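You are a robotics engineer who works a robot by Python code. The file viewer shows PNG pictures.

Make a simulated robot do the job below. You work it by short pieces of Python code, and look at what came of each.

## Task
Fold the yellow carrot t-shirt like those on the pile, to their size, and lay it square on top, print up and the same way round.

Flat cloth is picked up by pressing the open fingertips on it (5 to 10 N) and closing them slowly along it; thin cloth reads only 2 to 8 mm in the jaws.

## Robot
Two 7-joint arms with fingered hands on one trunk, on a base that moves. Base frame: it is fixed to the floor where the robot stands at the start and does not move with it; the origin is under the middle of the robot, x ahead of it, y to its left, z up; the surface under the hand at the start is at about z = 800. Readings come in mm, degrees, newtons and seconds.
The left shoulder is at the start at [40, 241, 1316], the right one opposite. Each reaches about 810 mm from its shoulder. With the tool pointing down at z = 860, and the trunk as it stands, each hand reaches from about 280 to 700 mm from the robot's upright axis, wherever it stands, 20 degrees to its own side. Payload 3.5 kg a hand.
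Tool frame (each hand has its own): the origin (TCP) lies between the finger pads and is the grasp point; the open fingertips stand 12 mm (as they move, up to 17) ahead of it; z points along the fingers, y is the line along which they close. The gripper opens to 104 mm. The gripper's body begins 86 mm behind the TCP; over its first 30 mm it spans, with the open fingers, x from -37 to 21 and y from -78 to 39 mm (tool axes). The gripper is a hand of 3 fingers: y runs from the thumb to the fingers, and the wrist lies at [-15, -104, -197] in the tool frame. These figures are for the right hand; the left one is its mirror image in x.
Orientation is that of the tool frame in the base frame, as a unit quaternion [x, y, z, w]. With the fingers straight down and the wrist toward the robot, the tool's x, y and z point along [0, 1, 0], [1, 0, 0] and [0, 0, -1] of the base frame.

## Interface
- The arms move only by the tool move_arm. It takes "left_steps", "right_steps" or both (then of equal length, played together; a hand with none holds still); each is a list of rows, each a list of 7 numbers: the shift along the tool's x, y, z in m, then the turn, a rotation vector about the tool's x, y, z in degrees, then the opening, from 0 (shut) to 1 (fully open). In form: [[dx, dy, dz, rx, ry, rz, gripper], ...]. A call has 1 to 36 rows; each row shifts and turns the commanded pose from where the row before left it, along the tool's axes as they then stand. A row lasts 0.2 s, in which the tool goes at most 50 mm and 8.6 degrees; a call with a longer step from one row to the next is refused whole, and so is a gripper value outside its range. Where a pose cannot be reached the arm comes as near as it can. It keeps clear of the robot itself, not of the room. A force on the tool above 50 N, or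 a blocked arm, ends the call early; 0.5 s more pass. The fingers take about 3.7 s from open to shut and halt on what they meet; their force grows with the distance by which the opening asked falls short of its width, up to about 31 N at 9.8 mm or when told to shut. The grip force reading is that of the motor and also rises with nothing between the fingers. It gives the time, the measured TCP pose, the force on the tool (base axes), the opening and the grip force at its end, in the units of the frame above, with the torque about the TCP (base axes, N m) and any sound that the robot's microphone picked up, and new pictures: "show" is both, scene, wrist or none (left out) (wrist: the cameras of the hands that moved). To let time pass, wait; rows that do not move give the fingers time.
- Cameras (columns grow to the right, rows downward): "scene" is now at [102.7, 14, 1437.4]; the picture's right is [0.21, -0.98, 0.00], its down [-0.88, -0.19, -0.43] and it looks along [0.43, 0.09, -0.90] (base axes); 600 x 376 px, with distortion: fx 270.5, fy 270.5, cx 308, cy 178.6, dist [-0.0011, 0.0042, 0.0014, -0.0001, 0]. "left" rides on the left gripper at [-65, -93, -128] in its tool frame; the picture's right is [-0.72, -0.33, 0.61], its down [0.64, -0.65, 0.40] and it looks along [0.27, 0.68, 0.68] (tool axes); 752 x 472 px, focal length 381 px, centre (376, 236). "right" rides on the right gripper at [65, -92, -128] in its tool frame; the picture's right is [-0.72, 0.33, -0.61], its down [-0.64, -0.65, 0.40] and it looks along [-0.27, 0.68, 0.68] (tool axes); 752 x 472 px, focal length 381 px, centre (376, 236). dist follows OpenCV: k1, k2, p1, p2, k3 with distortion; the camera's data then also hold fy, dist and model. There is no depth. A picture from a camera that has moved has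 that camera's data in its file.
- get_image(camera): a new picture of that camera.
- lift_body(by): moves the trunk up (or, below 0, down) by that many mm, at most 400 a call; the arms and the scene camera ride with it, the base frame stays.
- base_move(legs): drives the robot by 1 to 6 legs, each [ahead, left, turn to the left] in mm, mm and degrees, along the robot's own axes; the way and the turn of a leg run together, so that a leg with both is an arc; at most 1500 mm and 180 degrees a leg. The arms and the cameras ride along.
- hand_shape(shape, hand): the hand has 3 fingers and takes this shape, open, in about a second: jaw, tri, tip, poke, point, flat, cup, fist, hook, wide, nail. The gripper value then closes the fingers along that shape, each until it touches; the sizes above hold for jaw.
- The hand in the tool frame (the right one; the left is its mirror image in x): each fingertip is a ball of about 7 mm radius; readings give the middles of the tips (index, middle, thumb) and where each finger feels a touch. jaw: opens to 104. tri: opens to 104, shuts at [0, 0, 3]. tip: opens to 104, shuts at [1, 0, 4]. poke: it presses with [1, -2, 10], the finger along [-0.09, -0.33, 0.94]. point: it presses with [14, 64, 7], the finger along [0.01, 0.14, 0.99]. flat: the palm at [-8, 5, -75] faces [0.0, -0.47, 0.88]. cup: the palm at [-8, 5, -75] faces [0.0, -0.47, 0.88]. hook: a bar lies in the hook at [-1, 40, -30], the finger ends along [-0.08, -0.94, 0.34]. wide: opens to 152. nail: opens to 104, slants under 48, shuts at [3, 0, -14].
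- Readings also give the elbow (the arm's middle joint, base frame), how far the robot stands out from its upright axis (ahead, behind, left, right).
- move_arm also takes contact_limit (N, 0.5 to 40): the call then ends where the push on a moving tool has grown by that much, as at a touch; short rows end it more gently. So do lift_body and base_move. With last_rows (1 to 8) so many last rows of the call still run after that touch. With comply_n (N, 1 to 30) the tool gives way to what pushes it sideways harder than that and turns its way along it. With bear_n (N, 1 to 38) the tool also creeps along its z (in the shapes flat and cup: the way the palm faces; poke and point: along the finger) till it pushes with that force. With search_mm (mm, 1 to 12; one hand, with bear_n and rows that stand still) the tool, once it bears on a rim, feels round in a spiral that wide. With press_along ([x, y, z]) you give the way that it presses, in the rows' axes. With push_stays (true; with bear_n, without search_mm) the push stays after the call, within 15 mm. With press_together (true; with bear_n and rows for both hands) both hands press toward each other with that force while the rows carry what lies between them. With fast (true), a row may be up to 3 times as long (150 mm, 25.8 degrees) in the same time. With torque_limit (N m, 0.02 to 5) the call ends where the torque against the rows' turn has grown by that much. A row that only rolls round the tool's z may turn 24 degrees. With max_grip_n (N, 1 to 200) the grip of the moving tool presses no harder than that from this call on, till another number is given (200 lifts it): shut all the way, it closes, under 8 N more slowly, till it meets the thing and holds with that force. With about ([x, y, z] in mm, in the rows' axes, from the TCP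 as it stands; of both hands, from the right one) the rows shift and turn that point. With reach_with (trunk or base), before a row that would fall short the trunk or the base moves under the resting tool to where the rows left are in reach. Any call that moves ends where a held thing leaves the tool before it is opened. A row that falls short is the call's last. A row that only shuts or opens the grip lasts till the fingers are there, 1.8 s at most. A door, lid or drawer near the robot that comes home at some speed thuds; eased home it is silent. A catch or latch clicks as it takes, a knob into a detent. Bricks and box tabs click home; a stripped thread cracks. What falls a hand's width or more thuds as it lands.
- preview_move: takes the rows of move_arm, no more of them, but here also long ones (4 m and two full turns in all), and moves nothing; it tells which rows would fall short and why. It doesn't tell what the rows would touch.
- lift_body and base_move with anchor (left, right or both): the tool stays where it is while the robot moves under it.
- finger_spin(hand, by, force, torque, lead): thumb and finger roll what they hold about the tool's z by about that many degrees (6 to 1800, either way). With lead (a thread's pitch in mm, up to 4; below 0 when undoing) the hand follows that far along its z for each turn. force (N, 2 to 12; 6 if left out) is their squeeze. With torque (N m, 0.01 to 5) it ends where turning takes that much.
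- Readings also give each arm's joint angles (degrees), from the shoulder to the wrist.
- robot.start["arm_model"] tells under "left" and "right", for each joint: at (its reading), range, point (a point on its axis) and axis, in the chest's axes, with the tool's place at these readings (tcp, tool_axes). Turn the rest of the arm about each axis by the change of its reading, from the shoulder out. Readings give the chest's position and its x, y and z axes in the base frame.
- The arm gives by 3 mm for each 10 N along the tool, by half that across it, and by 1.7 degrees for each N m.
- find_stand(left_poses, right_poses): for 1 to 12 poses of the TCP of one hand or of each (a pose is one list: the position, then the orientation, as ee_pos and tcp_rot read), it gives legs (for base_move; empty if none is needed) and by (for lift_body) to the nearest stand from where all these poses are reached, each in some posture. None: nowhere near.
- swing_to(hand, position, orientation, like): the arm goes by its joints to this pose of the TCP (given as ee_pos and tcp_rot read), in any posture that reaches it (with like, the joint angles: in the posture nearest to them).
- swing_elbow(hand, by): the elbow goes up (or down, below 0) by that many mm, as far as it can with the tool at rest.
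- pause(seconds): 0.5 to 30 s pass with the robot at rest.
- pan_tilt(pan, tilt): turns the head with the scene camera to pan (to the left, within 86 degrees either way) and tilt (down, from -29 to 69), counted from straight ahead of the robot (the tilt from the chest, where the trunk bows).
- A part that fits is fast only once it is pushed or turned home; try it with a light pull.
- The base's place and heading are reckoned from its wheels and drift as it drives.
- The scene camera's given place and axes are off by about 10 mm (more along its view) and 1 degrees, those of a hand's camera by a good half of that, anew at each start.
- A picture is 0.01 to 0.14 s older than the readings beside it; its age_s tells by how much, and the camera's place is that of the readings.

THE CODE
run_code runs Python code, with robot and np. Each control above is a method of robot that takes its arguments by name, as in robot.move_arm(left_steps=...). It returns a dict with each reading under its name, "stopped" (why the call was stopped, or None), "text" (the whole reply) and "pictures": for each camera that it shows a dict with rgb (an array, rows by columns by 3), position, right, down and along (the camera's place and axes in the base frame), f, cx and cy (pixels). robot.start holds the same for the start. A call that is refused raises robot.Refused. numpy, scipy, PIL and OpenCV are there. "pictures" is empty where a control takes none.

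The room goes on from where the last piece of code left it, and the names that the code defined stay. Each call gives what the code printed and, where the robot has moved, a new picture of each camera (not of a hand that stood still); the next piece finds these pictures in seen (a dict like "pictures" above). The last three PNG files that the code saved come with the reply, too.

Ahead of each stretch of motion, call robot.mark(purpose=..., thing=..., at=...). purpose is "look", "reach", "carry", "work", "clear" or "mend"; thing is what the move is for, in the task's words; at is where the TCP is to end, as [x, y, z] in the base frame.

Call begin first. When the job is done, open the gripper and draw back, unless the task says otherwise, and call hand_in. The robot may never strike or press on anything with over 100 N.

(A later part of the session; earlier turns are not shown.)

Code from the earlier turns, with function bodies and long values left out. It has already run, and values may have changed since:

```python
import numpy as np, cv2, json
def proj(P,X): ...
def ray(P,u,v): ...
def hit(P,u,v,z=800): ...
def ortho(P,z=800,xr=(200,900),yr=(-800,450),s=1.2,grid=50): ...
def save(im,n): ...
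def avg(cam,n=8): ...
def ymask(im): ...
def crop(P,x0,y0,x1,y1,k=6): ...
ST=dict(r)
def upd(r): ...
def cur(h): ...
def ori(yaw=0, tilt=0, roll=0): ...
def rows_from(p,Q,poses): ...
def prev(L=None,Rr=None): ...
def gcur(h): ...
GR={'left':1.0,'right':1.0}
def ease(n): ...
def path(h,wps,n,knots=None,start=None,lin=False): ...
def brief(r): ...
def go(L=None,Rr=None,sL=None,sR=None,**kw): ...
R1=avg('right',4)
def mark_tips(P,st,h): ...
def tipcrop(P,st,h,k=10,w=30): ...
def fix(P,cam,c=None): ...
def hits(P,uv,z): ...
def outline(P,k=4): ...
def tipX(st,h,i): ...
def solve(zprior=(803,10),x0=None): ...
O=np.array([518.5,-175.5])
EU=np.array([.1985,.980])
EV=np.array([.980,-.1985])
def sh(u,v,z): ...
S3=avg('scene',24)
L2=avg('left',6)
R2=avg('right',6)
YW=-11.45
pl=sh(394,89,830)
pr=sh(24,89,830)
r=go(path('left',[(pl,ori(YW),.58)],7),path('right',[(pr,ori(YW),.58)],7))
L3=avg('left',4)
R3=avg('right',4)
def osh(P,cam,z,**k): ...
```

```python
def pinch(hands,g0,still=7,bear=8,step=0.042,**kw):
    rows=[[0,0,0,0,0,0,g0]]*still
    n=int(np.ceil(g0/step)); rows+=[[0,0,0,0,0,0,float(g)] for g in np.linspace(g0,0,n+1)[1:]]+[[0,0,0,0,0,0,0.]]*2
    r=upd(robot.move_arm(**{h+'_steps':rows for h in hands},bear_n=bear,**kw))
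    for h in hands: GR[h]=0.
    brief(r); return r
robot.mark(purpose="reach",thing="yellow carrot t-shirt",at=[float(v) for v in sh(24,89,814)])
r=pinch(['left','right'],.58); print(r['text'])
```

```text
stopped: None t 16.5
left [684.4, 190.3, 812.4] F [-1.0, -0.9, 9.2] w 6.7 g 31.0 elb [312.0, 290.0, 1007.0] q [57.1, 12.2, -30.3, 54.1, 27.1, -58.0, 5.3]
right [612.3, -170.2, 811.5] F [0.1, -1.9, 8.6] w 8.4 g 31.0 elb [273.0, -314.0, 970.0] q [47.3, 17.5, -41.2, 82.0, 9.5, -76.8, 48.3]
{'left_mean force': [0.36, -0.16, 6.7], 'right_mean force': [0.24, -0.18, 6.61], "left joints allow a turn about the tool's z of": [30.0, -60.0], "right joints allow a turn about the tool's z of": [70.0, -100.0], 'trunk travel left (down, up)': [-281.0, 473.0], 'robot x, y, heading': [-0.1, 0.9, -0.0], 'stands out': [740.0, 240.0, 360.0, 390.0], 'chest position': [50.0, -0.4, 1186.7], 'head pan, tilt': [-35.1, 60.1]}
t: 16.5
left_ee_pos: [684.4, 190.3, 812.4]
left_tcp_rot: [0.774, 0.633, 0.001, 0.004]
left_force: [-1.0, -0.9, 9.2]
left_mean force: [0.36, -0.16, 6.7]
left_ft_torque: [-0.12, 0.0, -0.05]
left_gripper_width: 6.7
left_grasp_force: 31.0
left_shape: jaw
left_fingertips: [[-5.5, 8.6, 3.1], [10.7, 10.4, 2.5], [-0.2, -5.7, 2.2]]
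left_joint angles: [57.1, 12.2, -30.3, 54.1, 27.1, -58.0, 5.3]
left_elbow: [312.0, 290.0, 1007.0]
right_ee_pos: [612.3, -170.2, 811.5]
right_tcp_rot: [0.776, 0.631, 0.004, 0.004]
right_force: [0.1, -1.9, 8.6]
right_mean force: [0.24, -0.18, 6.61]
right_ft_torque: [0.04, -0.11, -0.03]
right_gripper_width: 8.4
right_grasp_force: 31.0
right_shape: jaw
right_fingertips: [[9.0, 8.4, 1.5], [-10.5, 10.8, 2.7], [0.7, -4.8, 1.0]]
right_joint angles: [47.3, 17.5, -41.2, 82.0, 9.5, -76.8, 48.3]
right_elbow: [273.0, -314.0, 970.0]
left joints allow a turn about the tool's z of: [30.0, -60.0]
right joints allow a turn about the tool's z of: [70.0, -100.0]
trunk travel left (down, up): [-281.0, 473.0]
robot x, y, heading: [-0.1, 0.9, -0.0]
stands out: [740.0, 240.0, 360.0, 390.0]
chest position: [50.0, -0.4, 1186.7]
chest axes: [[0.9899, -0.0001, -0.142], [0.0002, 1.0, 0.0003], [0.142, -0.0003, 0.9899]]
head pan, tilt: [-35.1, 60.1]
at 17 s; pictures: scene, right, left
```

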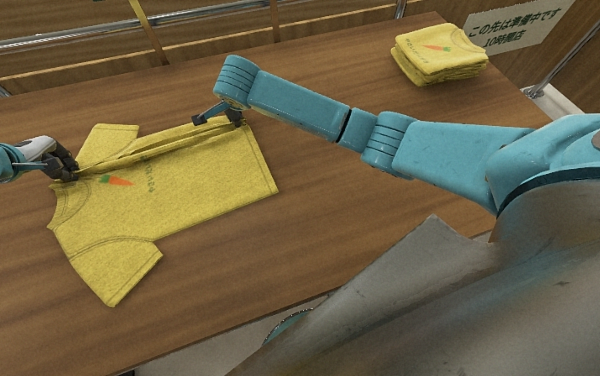

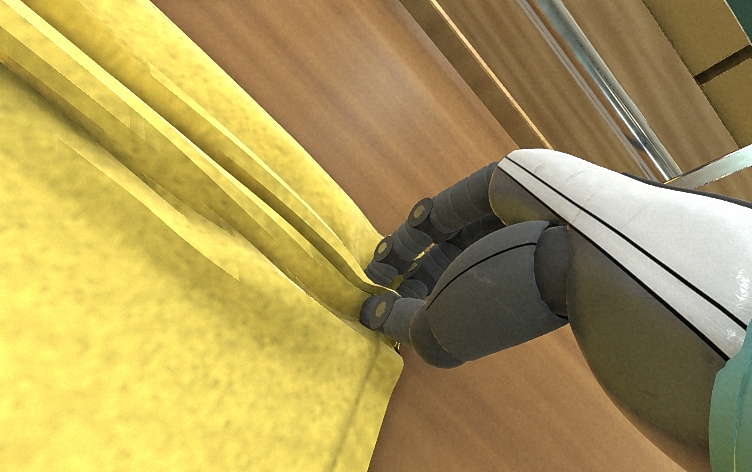

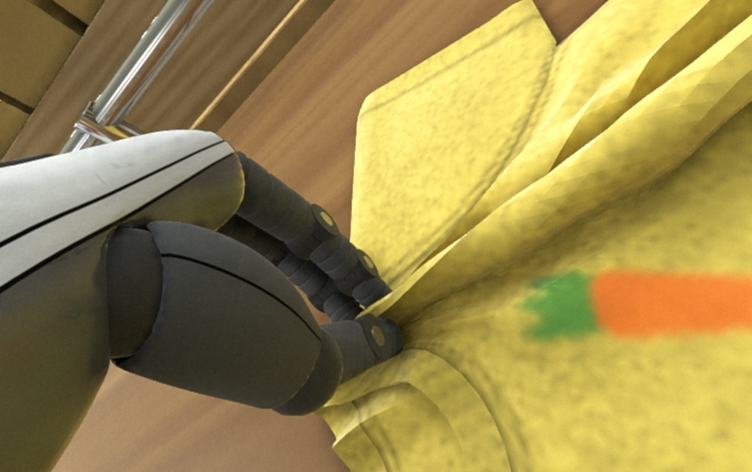

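```python
for x,tl in ((370,0),(385,0),(385,15),(400,15),(400,25)):
    t=prev([([690,186,1160],ori(0),0),([x,186,822],ori(0,tl),0)],[([690,-186,1160],ori(0),0),([x,-186,822],ori(0,tl),0)])
    print(x,tl,t['text'].split('\nleft fingertips')[0][:600])
def pair(c,yaw,half,z):
    e=np.array([-np.sin(np.radians(yaw)),np.cos(np.radians(yaw))]); c=np.array(c,float)
    return np.array([*(c+half*e),z]),np.array([*(c-half*e),z])
a,b=pair((655,8),-8,185.5,960)
robot.mark(purpose="work",thing="yellow carrot t-shirt",at=[690,-186,1160])
r=go(path('left',[(a,ori(-8),0)],9),path('right',[(b,ori(-8),0)],9))
```

```text
370 0 every row is in reach
385 0 every row is in reach
385 15 every row is in reach
400 15 every row is in reach
400 25 every row is in reach
stopped: None t 18.8
left [681.1, 193.3, 954.6] F [0.0, -0.6, -0.4] w 5.3 g 30.9 elb [336.0, 303.0, 1048.9] q [66.3, 14.4, -27.8, 68.3, 27.0, -81.4, 12.1]
right [629.5, -175.2, 954.6] F [0.0, 0.6, -0.7] w 7.4 g 31.2 elb [319.0, -316.0, 1026.0] q [61.1, 17.6, -35.3, 87.4, 19.6, -93.7, 38.5]
{"left joints allow a turn about the tool's z of": [50.0, -70.0], "right joints allow a turn about the tool's z of": [80.0, -100.0], 'trunk travel left (down, up)': [-281.0, 473.0], 'robot x, y, heading': [-0.1, 1.0, -0.0], 'stands out': [730.0, 240.0, 370.0, 390.0], 'chest position': [51.7, 0.0, 1186.5], 'head pan, tilt': [-35.1, 60.1]}
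at 19 s; pictures: scene, right, left
```

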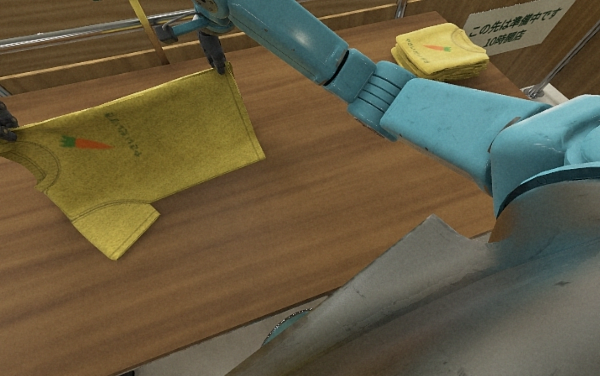

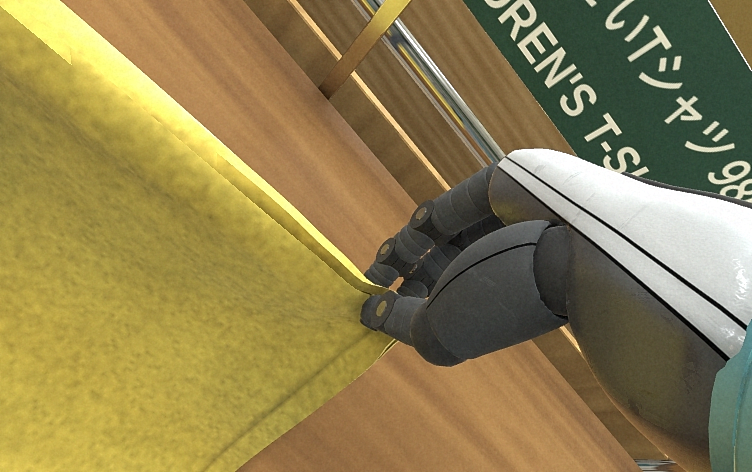

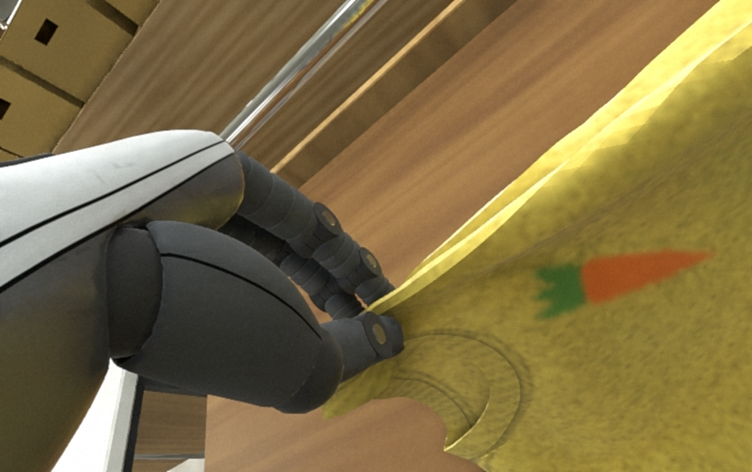

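```python
a,b=pair((690,0),0,186.5,1160)
r=go(path('left',[(a,ori(0),0)],11),path('right',[(b,ori(0),0)],11))
S4=avg('scene',4); save(crop(S4,0,0,300,250,5),'a.png')
```

```text
stopped: None t 21.6
left [688.5, 185.8, 1160.2] F [0.3, -0.6, -0.8] w 5.3 g 31.0 elb [373.0, 269.0, 1185.0] q [93.4, 7.8, -26.5, 54.8, 24.4, -97.3, 16.4]
right [691.7, -186.9, 1159.2] F [-0.6, 1.0, -0.6] w 7.4 g 31.5 elb [372.0, -275.0, 1194.0] q [95.3, 9.3, -31.5, 52.4, 29.3, -95.3, 18.2]
{"left joints allow a turn about the tool's z of": [40.0, -50.0], "right joints allow a turn about the tool's z of": [50.0, -40.0], 'trunk travel left (down, up)': [-281.0, 473.0], 'robot x, y, heading': [-0.1, 1.0, -0.0], 'stands out': [740.0, 240.0, 340.0, 340.0], 'chest position': [51.4, -0.1, 1187.6], 'head pan, tilt': [-35.1, 60.1]}
at 22 s; pictures: scene, right, left, a.png
```

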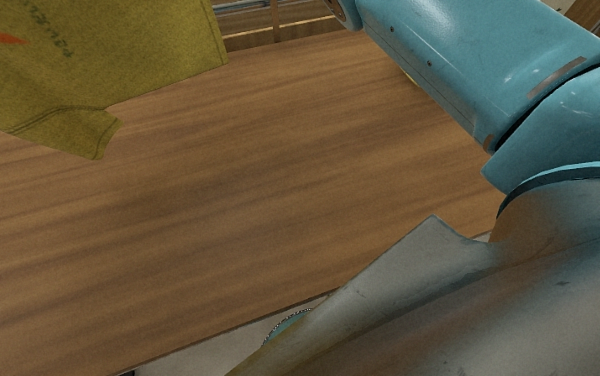

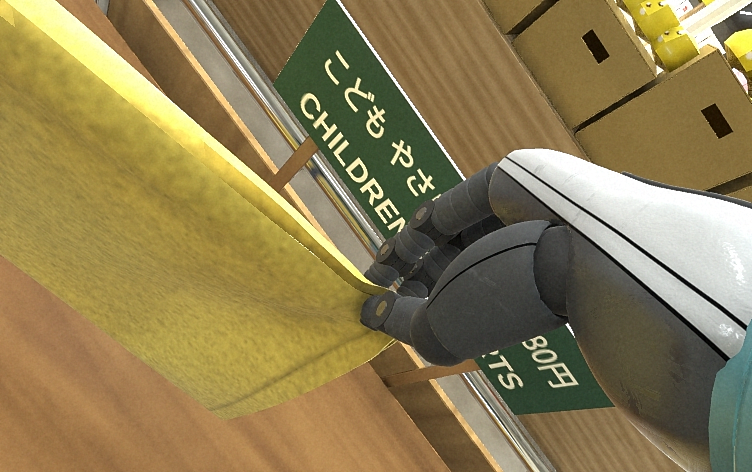

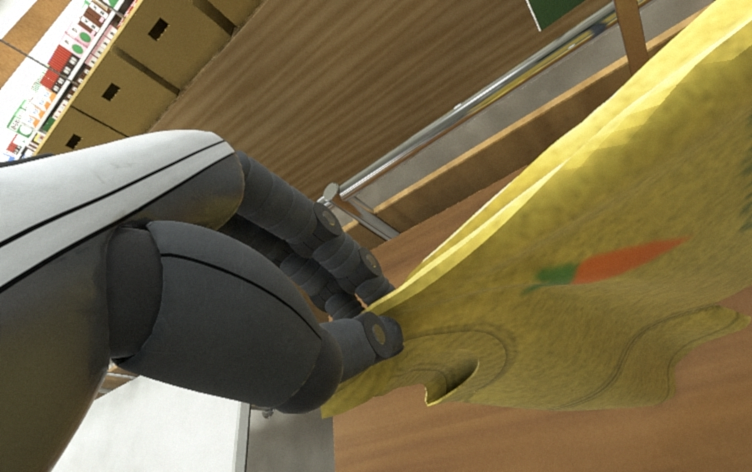

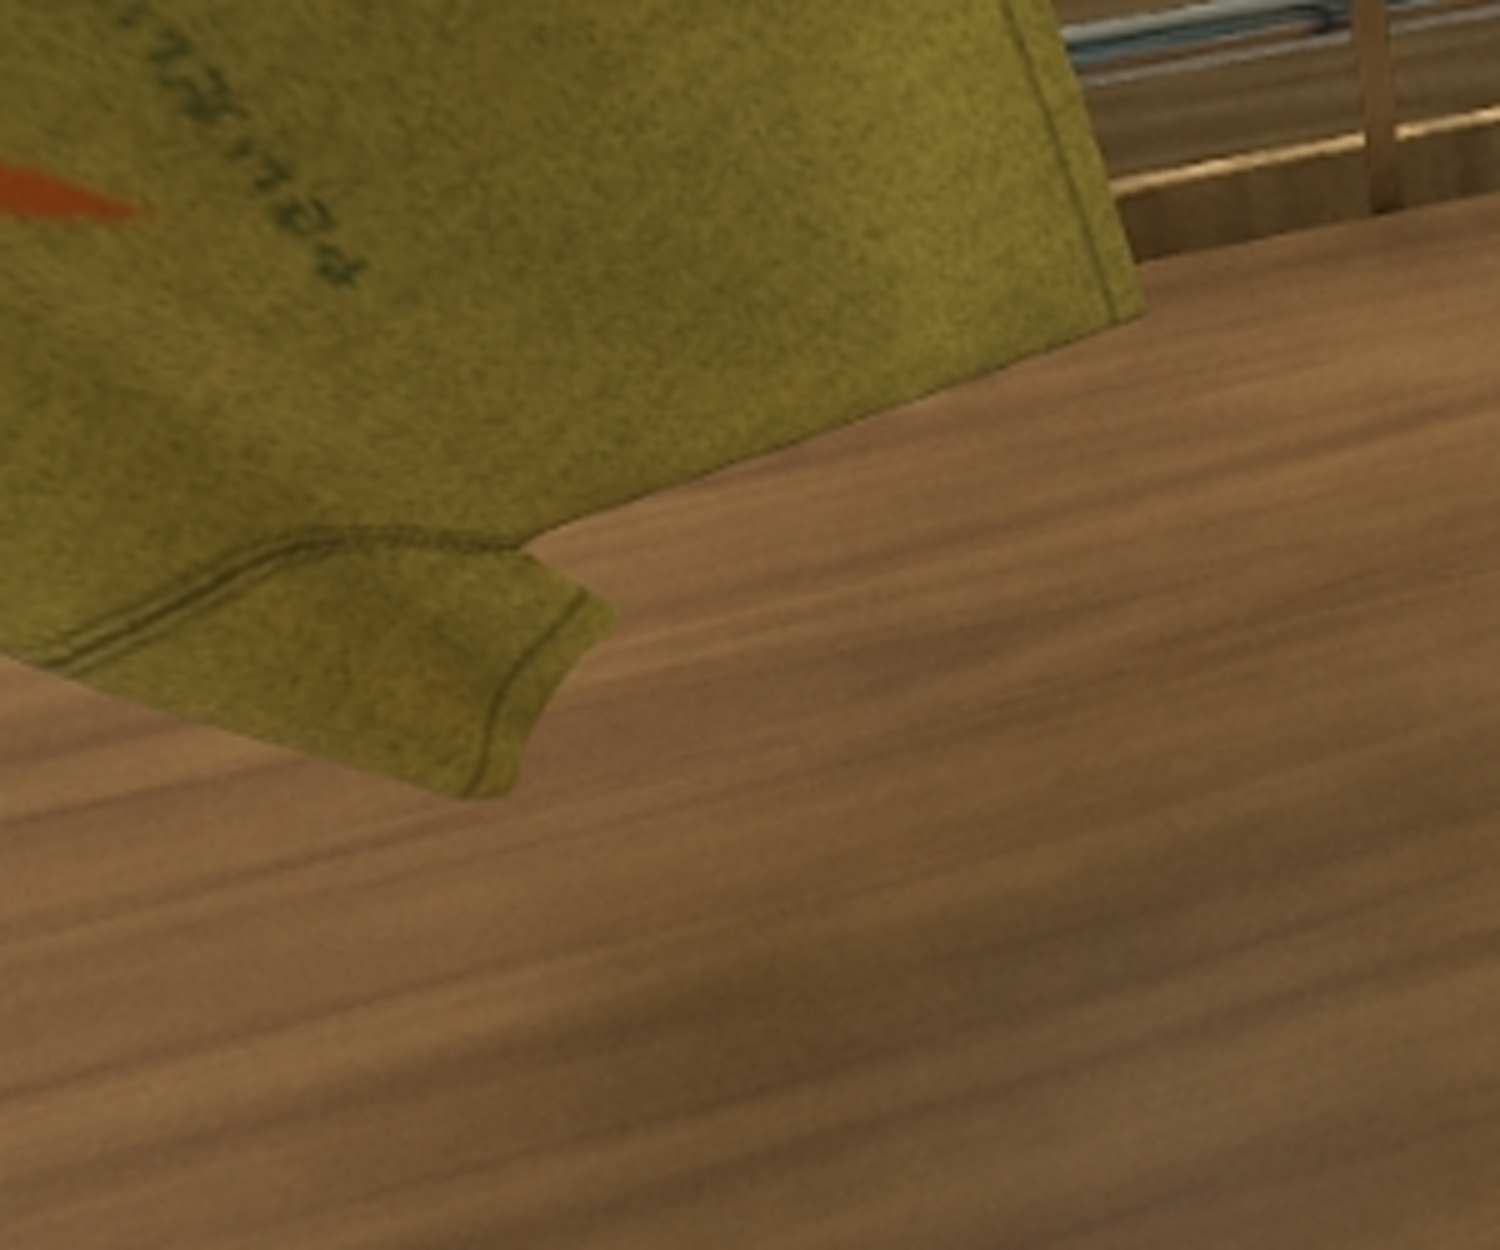

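```python
def both(wps,n,half=186.5,**k):
    L=[(pair(c,yw,half,z)[0],ori(yw,tl),g) for c,yw,z,tl,g in wps]; Rr=[(pair(c,yw,half,z)[1],ori(yw,tl),g) for c,yw,z,tl,g in wps]
    return path('left',L,n,**k),path('right',Rr,n,**k)
Lp,Rp=both([((684,0),0,1132,0,0),((520,0),0,975,6,0),((385,0),0,845,15,0),((362,0),0,826,16,0)],26)
t=prev(Lp,Rp); print(t['text'])
if 'every row' in t['text']:
    robot.mark(purpose="work",thing="yellow carrot t-shirt",at=[362,-186,826])
    upd(robot.pan_tilt(pan=0,tilt=60))
    r=go(Lp,Rp)
    S5=avg('scene',4); save(osh(S5,'scene',805,xr=(250,800),yr=(-330,330),s=2),'a.png')
```

```text
every row is in reach
left fingertips at the last pose, as now bent (base frame): [[372.0, 181.0, 825.0], [372.0, 198.0, 825.0], [357.0, 187.0, 823.0]]
right fingertips at the last pose, as now bent (base frame): [[370.0, -178.0, 826.0], [371.0, -197.0, 828.0], [357.0, -185.0, 825.0]]
stopped: None t 28.9
left [362.0, 185.7, 826.3] F [0.2, -0.3, 0.4] w 4.9 g 30.9 elb [48.0, 428.0, 948.0] q [-2.8, 41.8, -39.5, 142.2, -21.1, -73.6, 58.5]
right [360.3, -185.9, 827.5] F [-0.2, 0.3, 0.3] w 7.0 g 30.8 elb [59.0, -438.0, 956.0] q [-0.1, 44.6, -42.8, 142.7, -21.0, -74.8, 61.9]
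{"left joints allow a turn about the tool's z of": [310.0, -70.0], "right joints allow a turn about the tool's z of": [80.0, -310.0], 'trunk travel left (down, up)': [-281.0, 473.0], 'robot x, y, heading': [-0.1, 1.0, -0.0], 'stands out': [400.0, 240.0, 500.0, 510.0], 'chest position': [51.3, -0.0, 1187.5], 'head pan, tilt': [-0.1, 60.1]}
at 29 s; pictures: scene, right, left, a.png
```

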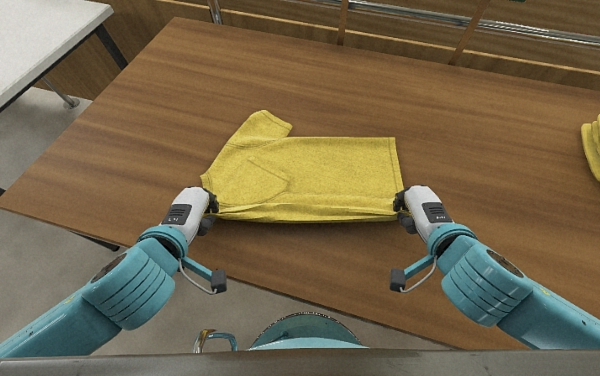

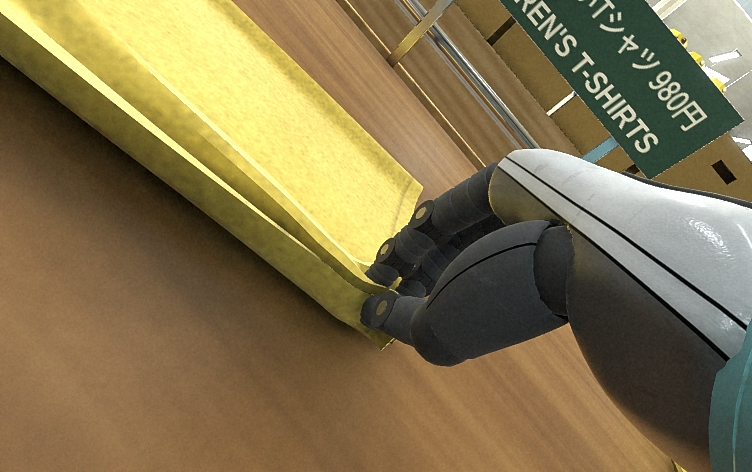

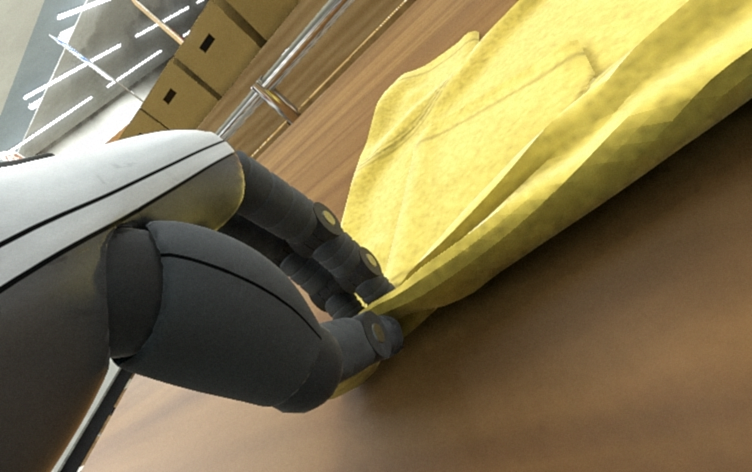

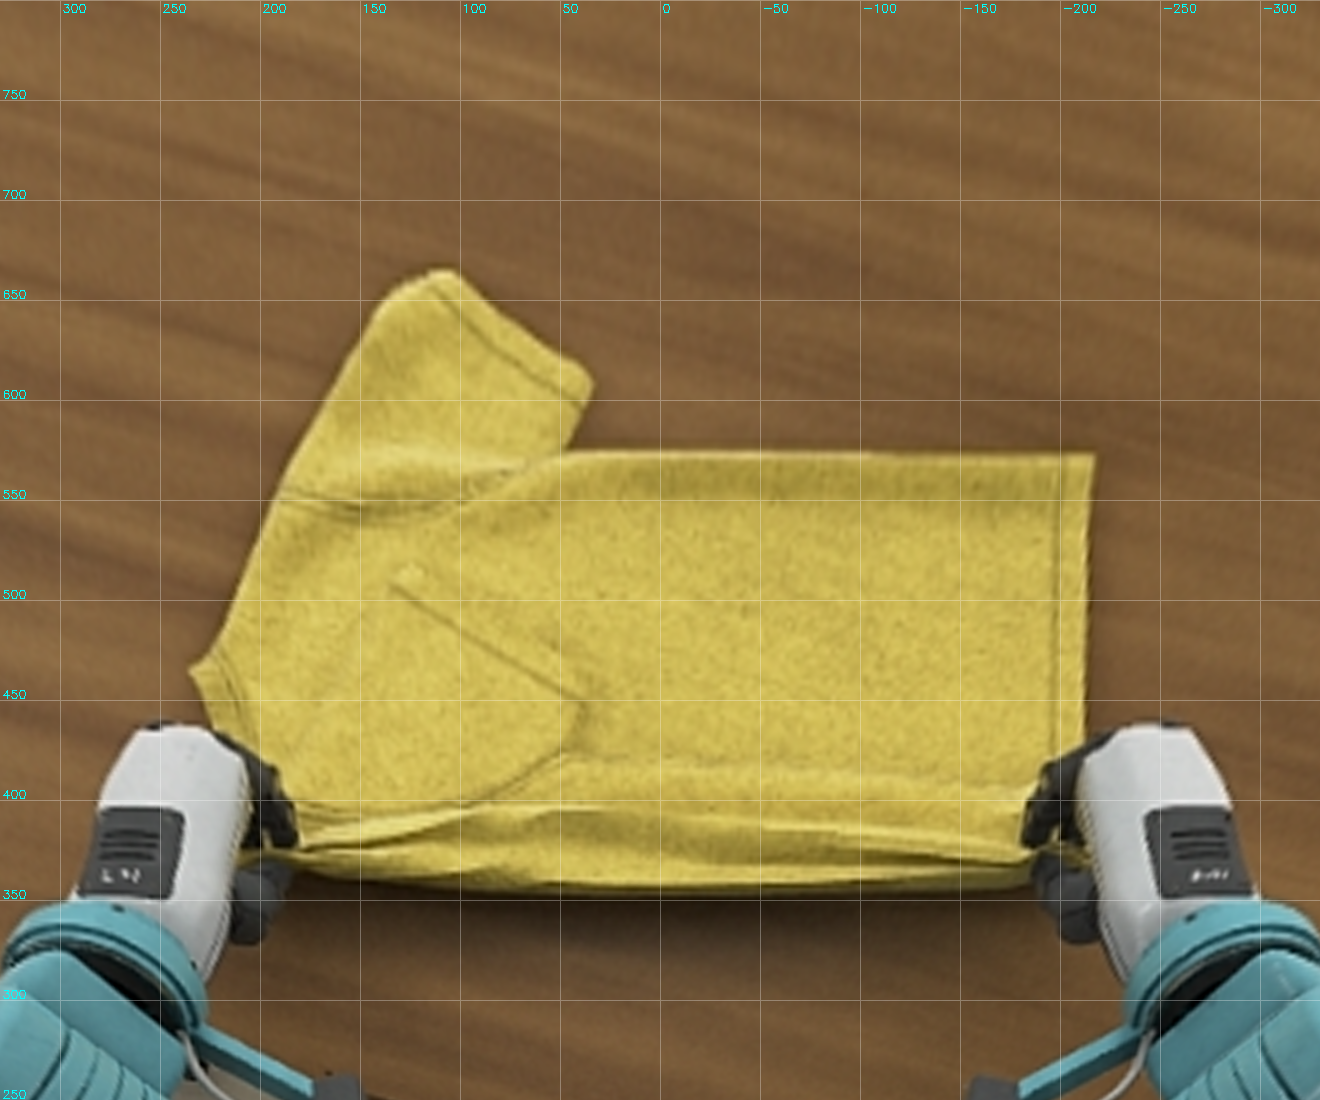

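```python
Lp,Rp=both([((343,0),0,818,6,0)],4)
def hold(last,g,n): return [(last[0],last[1],g)]*n
Lp+=hold(Lp[-1],.28,1); Rp+=hold(Rp[-1],.28,1)
print(prev(Lp,Rp)['text'][:300])
r=go(Lp,Rp)
robot.mark(purpose="clear",thing="yellow carrot t-shirt",at=[420,-195,900])
Lp=path('left',[([341,188,845],ori(0,3),.34),([440,175,905],ori(0,0),.4)],8)
Rp=path('right',[([341,-188,845],ori(0,3),.34),([420,-200,905],ori(0,0),.4)],8)
r=go(Lp,Rp)
S5=avg('scene',8); save(osh(S5,'scene',806,xr=(250,750),yr=(-300,300),s=2.4),'a.png')
```

```text
every row is in reach
left fingertips at the last pose, as now bent (base frame): [[352.0, 181.0, 815.0], [352.0, 198.0, 816.0], [337.0, 187.0, 816.0]]
right fingertips at the last pose, as now bent (base frame): [[353.0, -179.0, 816.0], [353.0, -197.0, 816.0], [339.0, -186.0, 816.0]]
stopped: None t 31.0
left [342.8, 186.5, 818.1] F [0.4, -0.1, 0.2] w 30.6 g 0.2 elb [61.0, 425.0, 945.0] q [0.5, 41.0, -38.3, 143.6, -8.9, -82.7, 54.0]
right [343.0, -186.8, 818.0] F [0.3, -0.2, 0.2] w 29.8 g 0.1 elb [72.0, -435.0, 952.0] q [3.1, 43.7, -41.3, 143.6, -8.3, -82.9, 57.6]
{"left joints allow a turn about the tool's z of": [310.0, -60.0], "right joints allow a turn about the tool's z of": [70.0, -310.0], 'trunk travel left (down, up)': [-281.0, 473.0], 'robot x, y, heading': [-0.1, 1.0, -0.0], 'stands out': [400.0, 240.0, 500.0, 510.0], 'chest position': [51.3, -0.0, 1187.5], 'head pan, tilt': [-0.1, 60.1]}
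stopped: None t 31.7
left [342.8, 186.6, 819.1] F [0.2, 0.4, 0.4] w 31.0 g 0.1 elb [62.0, 425.0, 945.0] q [0.5, 41.0, -38.2, 143.8, -8.8, -82.9, 54.0]
right [343.0, -186.9, 819.1] F [-0.1, 0.0, 0.0] w 29.6 g 0.1 elb [74.0, -435.0, 952.0] q [3.6, 43.6, -41.1, 143.7, -7.4, -83.6, 57.3]
{'left hand out of reach, approached as far as the arm can': 'row 1 (row 1: joint 4 at its end (1 is at the shoulder); short by 6.0 mm and 1.0 degrees)', 'right hand out of reach, approached as far as the arm can': 'row 1 (row 1: joint 4 at its end (1 is at the shoulder); short by 5.0 mm and 0.0 degrees)', "left joints allow a turn about the tool's z of": [310.0, -60.0], "right joints allow a turn about the tool's z of": [60.0, -310.0], 'trunk travel left (down, up)': [-281.0, 473.0], 'robot x, y, heading': [-0.1, 1.0, -0.0], 'stands out': [400.0, 240.0, 500.0, 510.0], 'chest position': [51.4, -0.0, 1187.5], 'head pan, tilt': [-0.1, 60.1]}
at 32 s; pictures: scene, right, left, a.png
```

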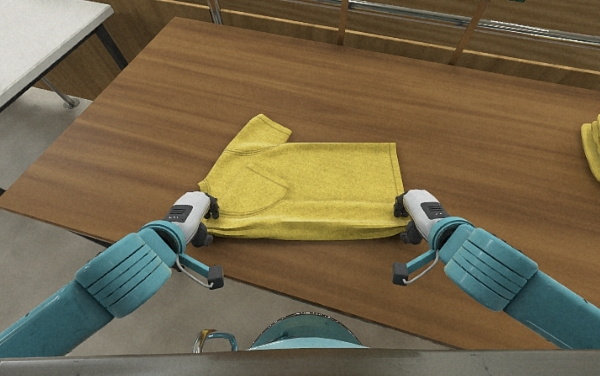

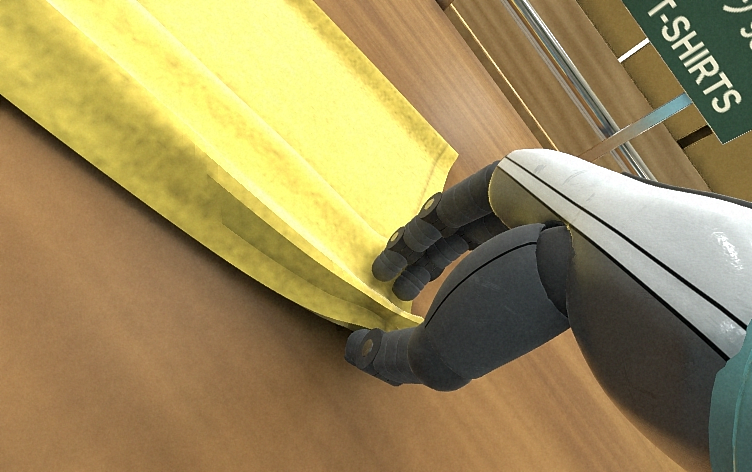

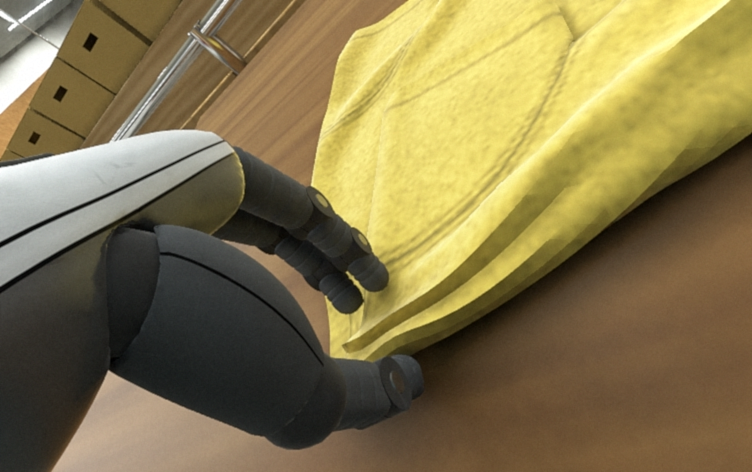

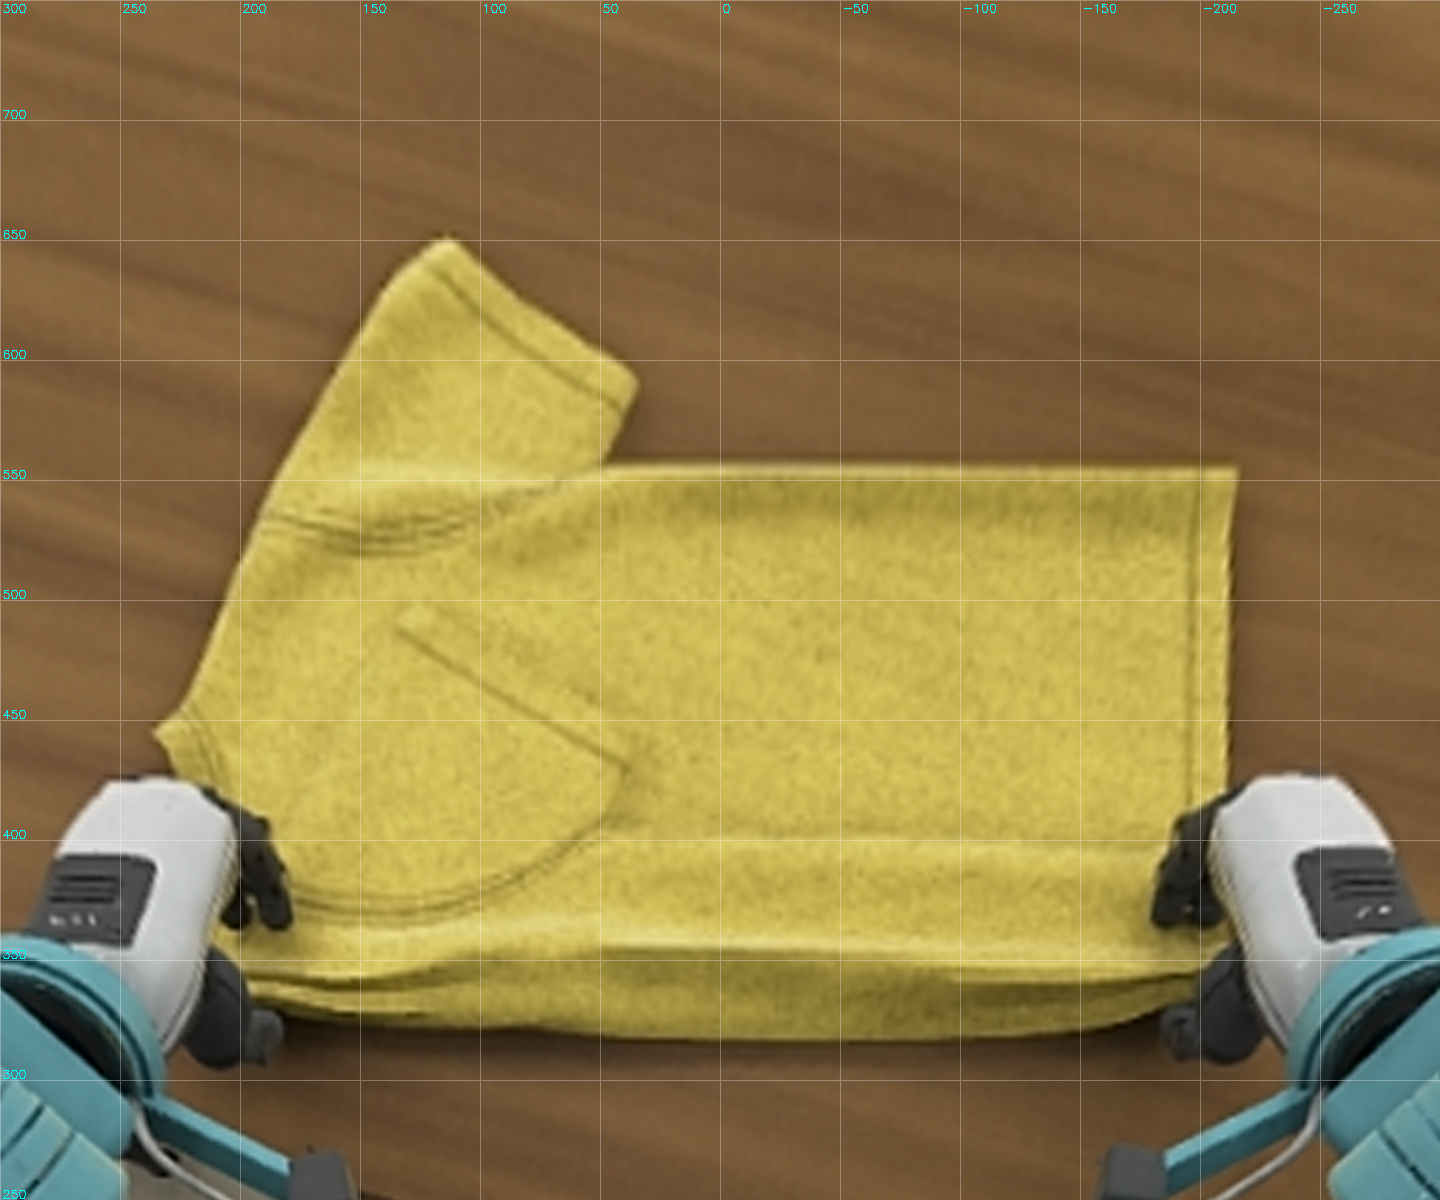

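```python
GR['left']=GR['right']=.28
Lp=path('left',[([346,188,852],ori(0,-12),.32),([450,165,895],ori(0,-6),.38),([603,115,850],ori(0,0),.42)],15,knots=[0,.3,.6,1])
Rp=path('right',[([346,-188,852],ori(0,-12),.32),([430,-190,895],ori(0,-6),.38),([522,-190,850],ori(0,0),.42)],15,knots=[0,.3,.6,1])
t=prev(Lp,Rp); print(t['text'][:500])
if 'every row' in t['text']:
    robot.mark(purpose="reach",thing="yellow carrot t-shirt, far flap",at=[522,-190,850])
    r=go(Lp,Rp)
    S6=avg('scene',8); save(osh(S6,'scene',806,xr=(250,750),yr=(-300,300),s=2.4),'a.png')
    L6=avg('left',3); R6=avg('right',3)
    save(np.hstack([osh(L6,'left',805,xr=(480,740),yr=(-40,220),s=2.5),osh(R6,'right',805,xr=(400,660),yr=(-260,0),s=2.5)]),'b.png')
```

```text
every row is in reach
left fingertips at the last pose, as now bent (base frame): [[626.0, 110.0, 845.0], [627.0, 127.0, 845.0], [580.0, 116.0, 846.0]]
right fingertips at the last pose, as now bent (base frame): [[544.0, -185.0, 847.0], [544.0, -202.0, 847.0], [499.0, -191.0, 848.0]]
stopped: None t 35.2
left [604.0, 116.1, 849.1] F [-0.2, -0.2, 0.4] w 43.1 g 0.1 elb [282.0, 289.0, 972.0] q [48.6, 12.6, -38.6, 85.9, 12.4, -81.1, 37.0]
right [522.0, -190.4, 851.2] F [-0.5, 0.1, 0.2] w 42.9 g 0.1 elb [216.0, -375.0, 955.0] q [35.5, 29.6, -34.6, 111.7, 17.7, -86.1, 39.9]
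{"left joints allow a turn about the tool's z of": [90.0, -80.0], "right joints allow a turn about the tool's z of": [80.0, -200.0], 'trunk travel left (down, up)': [-281.0, 473.0], 'robot x, y, heading': [-0.1, 1.0, -0.0], 'stands out': [670.0, 240.0, 360.0, 450.0], 'chest position': [51.4, -0.0, 1187.3], 'head pan, tilt': [-0.1, 60.1]}
at 35 s; pictures: scene, right, left, a.png, b.png
```

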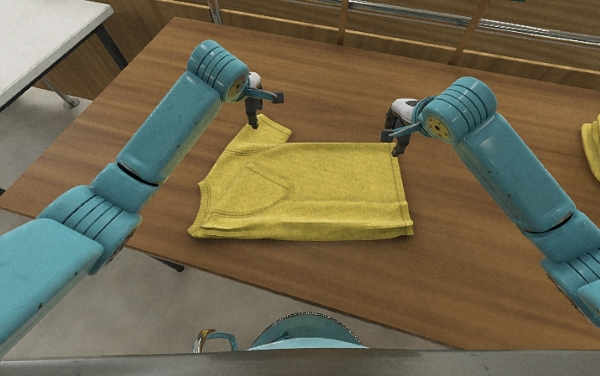

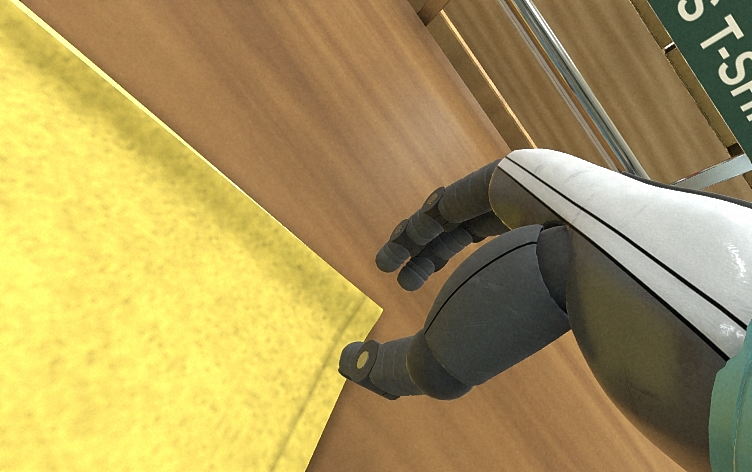

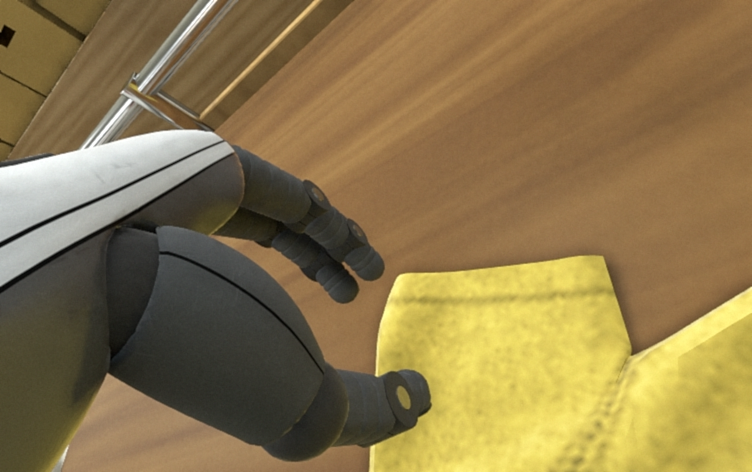

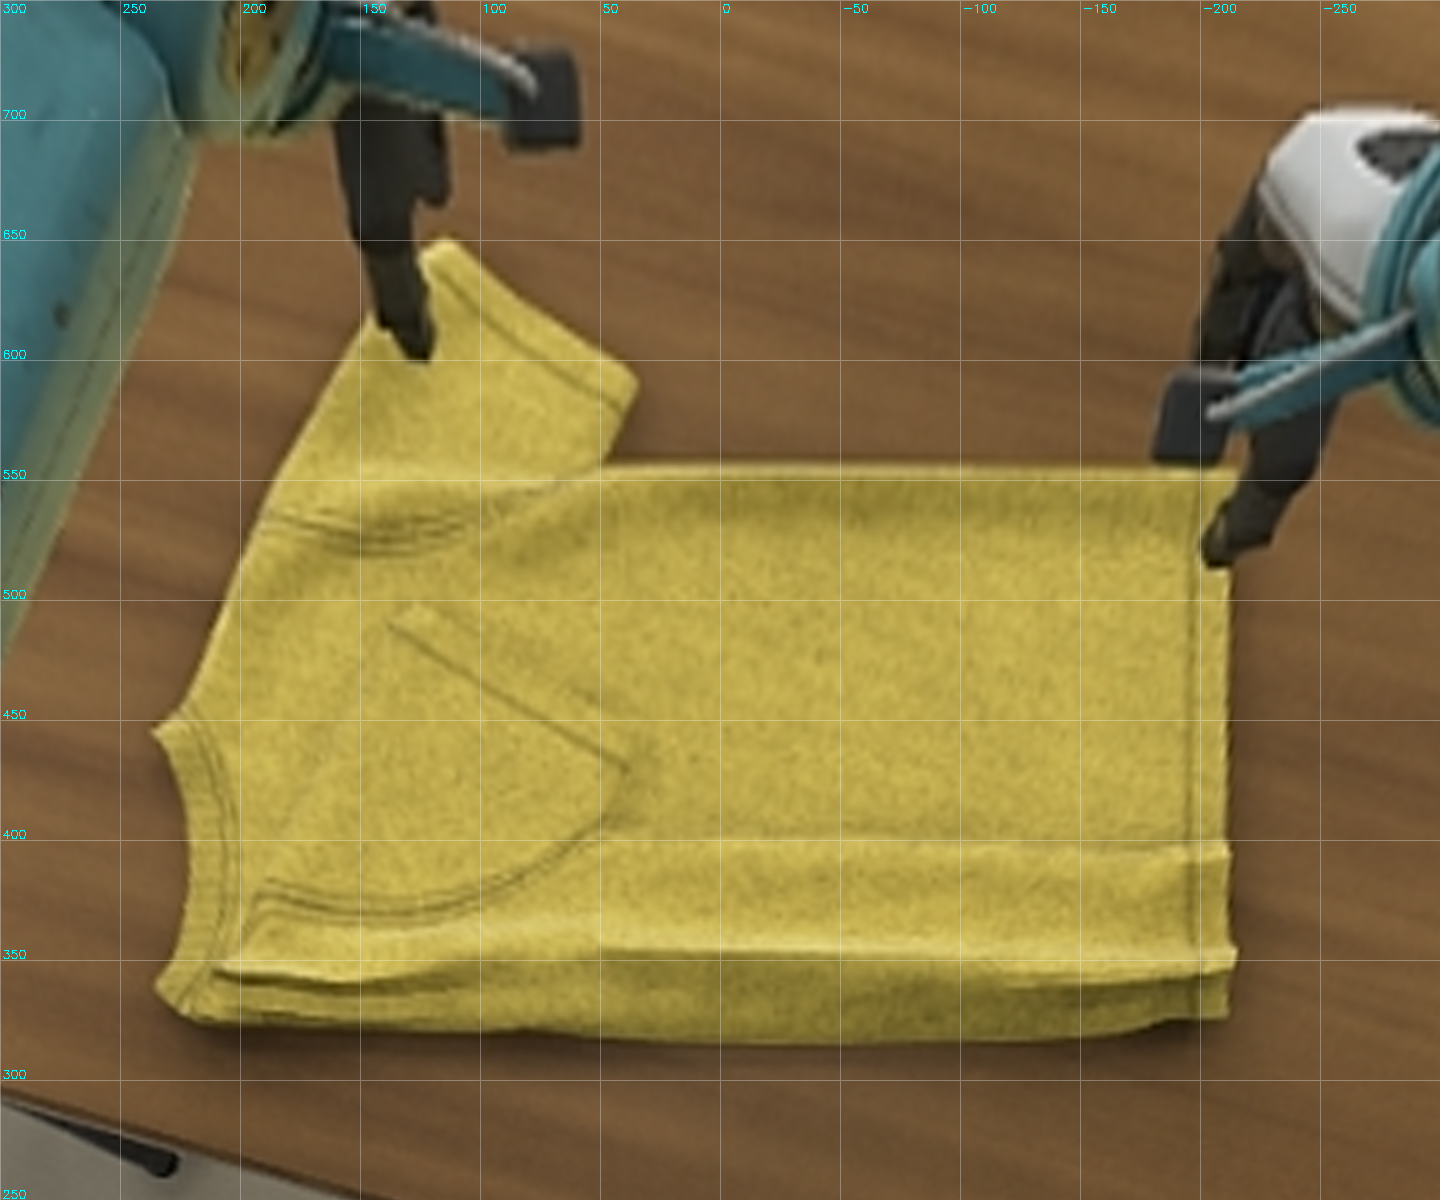

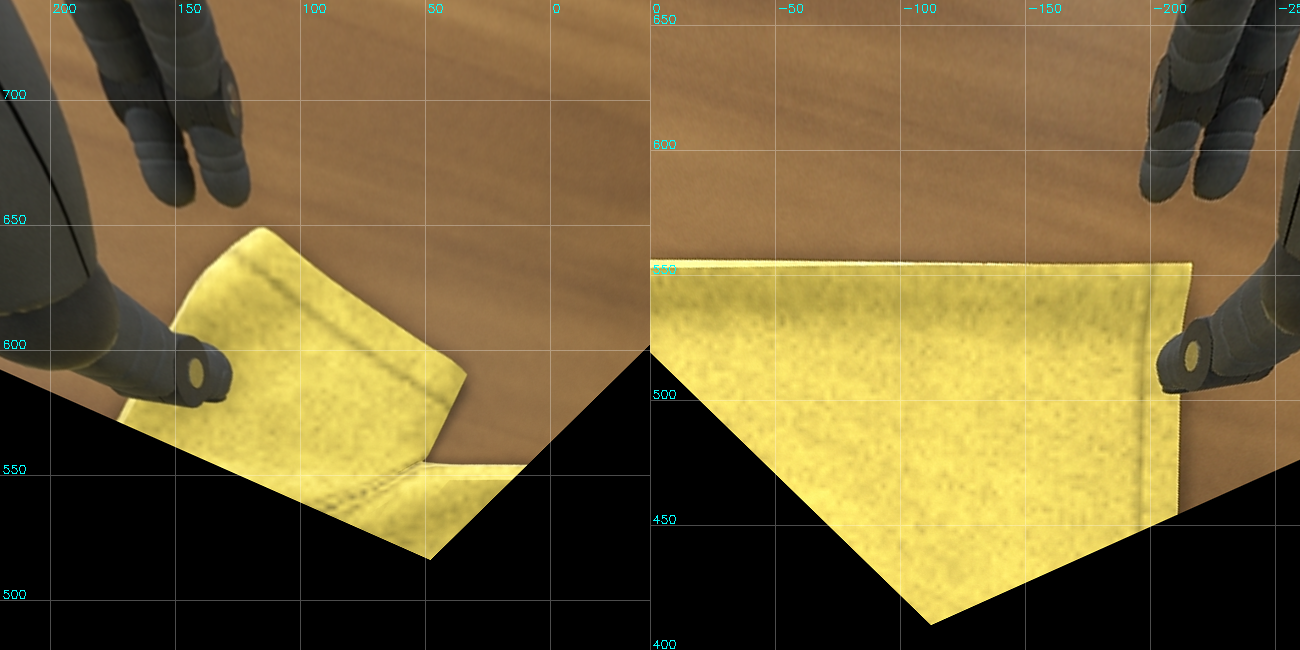

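```python
def pinch2(spec,still=4,bear=7,n=None,**kw):
    # spec: hand -> (g0, shift along tool y in mm during closing)
    n=n or int(np.ceil(max(v[0] for v in spec.values())/0.042)); a={}
    for h,(g0,dy) in spec.items():
        a[h+'_steps']=[[0,0,0,0,0,0,g0]]*still+[[0,dy/1000/n,0,0,0,0,float(g)] for g in np.linspace(g0,0,n+1)[1:]]+[[0,0,0,0,0,0,0.]]*2
    r=upd(robot.move_arm(**a,bear_n=bear,**kw))
    for h in spec: GR[h]=0.
    brief(r); return r
robot.mark(purpose="reach",thing="yellow carrot t-shirt, far flap",at=[530,-191,813])
r=go(path('left',[([609,113,821],ori(0),.34)],4),path('right',[([530,-191,821],ori(0),.29)],4))
r=pinch2({'left':(.34,-15),'right':(.29,-12)})
print(r['left_fingertips'],r['right_fingertips'])
S7=avg('scene',4); save(osh(S7,'scene',806,xr=(250,750),yr=(-300,300),s=2.4),'a.png')
```

```text
stopped: None t 36.5
left [608.5, 113.0, 821.3] F [0.2, 0.4, 0.3] w 35.3 g 0.0 elb [277.0, 283.0, 966.0] q [47.2, 11.6, -39.4, 81.7, 10.5, -75.9, 37.4]
right [530.5, -191.5, 820.9] F [0.0, -0.1, 0.3] w 28.3 g 0.1 elb [211.0, -371.0, 949.0] q [34.0, 28.8, -35.5, 106.5, 15.9, -80.3, 39.3]
{"left joints allow a turn about the tool's z of": [90.0, -80.0], "right joints allow a turn about the tool's z of": [120.0, -150.0], 'trunk travel left (down, up)': [-281.0, 473.0], 'robot x, y, heading': [-0.1, 1.0, -0.0], 'stands out': [670.0, 240.0, 360.0, 440.0], 'chest position': [51.4, -0.0, 1187.3], 'head pan, tilt': [-0.1, 60.1]}
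stopped: None t 40.1
left [594.7, 111.9, 812.7] F [1.1, -1.4, 7.0] w 5.5 g 31.2 elb [265.0, 288.0, 956.0] q [44.3, 12.5, -39.7, 84.9, 9.1, -75.7, 38.7]
right [519.4, -190.1, 811.4] F [0.8, 1.3, 7.5] w 5.9 g 31.0 elb [198.0, -374.0, 944.0] q [31.2, 29.4, -35.5, 108.2, 14.2, -78.6, 40.5]
{'left_mean force': [1.09, -0.65, 7.77], 'right_mean force': [1.32, 0.57, 7.6], 'right_touch': [[10.5, 11.5, 11.7], None, None], "left joints allow a turn about the tool's z of": [90.0, -80.0], "right joints allow a turn about the tool's z of": [100.0, -190.0], 'trunk travel left (down, up)': [-281.0, 473.0], 'robot x, y, heading': [-0.1, 1.0, -0.0], 'stands out': [640.0, 240.0, 360.0, 450.0], 'chest position': [50.4, 0.1, 1187.3], 'head pan, tilt': [-0.1, 60.1]}
[[-5.5, 10.4, 3.6], [11.9, 6.1, 2.2], [-1.2, -2.7, 0.1]] [[6.5, 10.8, 4.2], [-10.9, 5.0, 2.1], [1.9, -2.7, -0.4]]
at 40 s; pictures: scene, right, left, a.png
```

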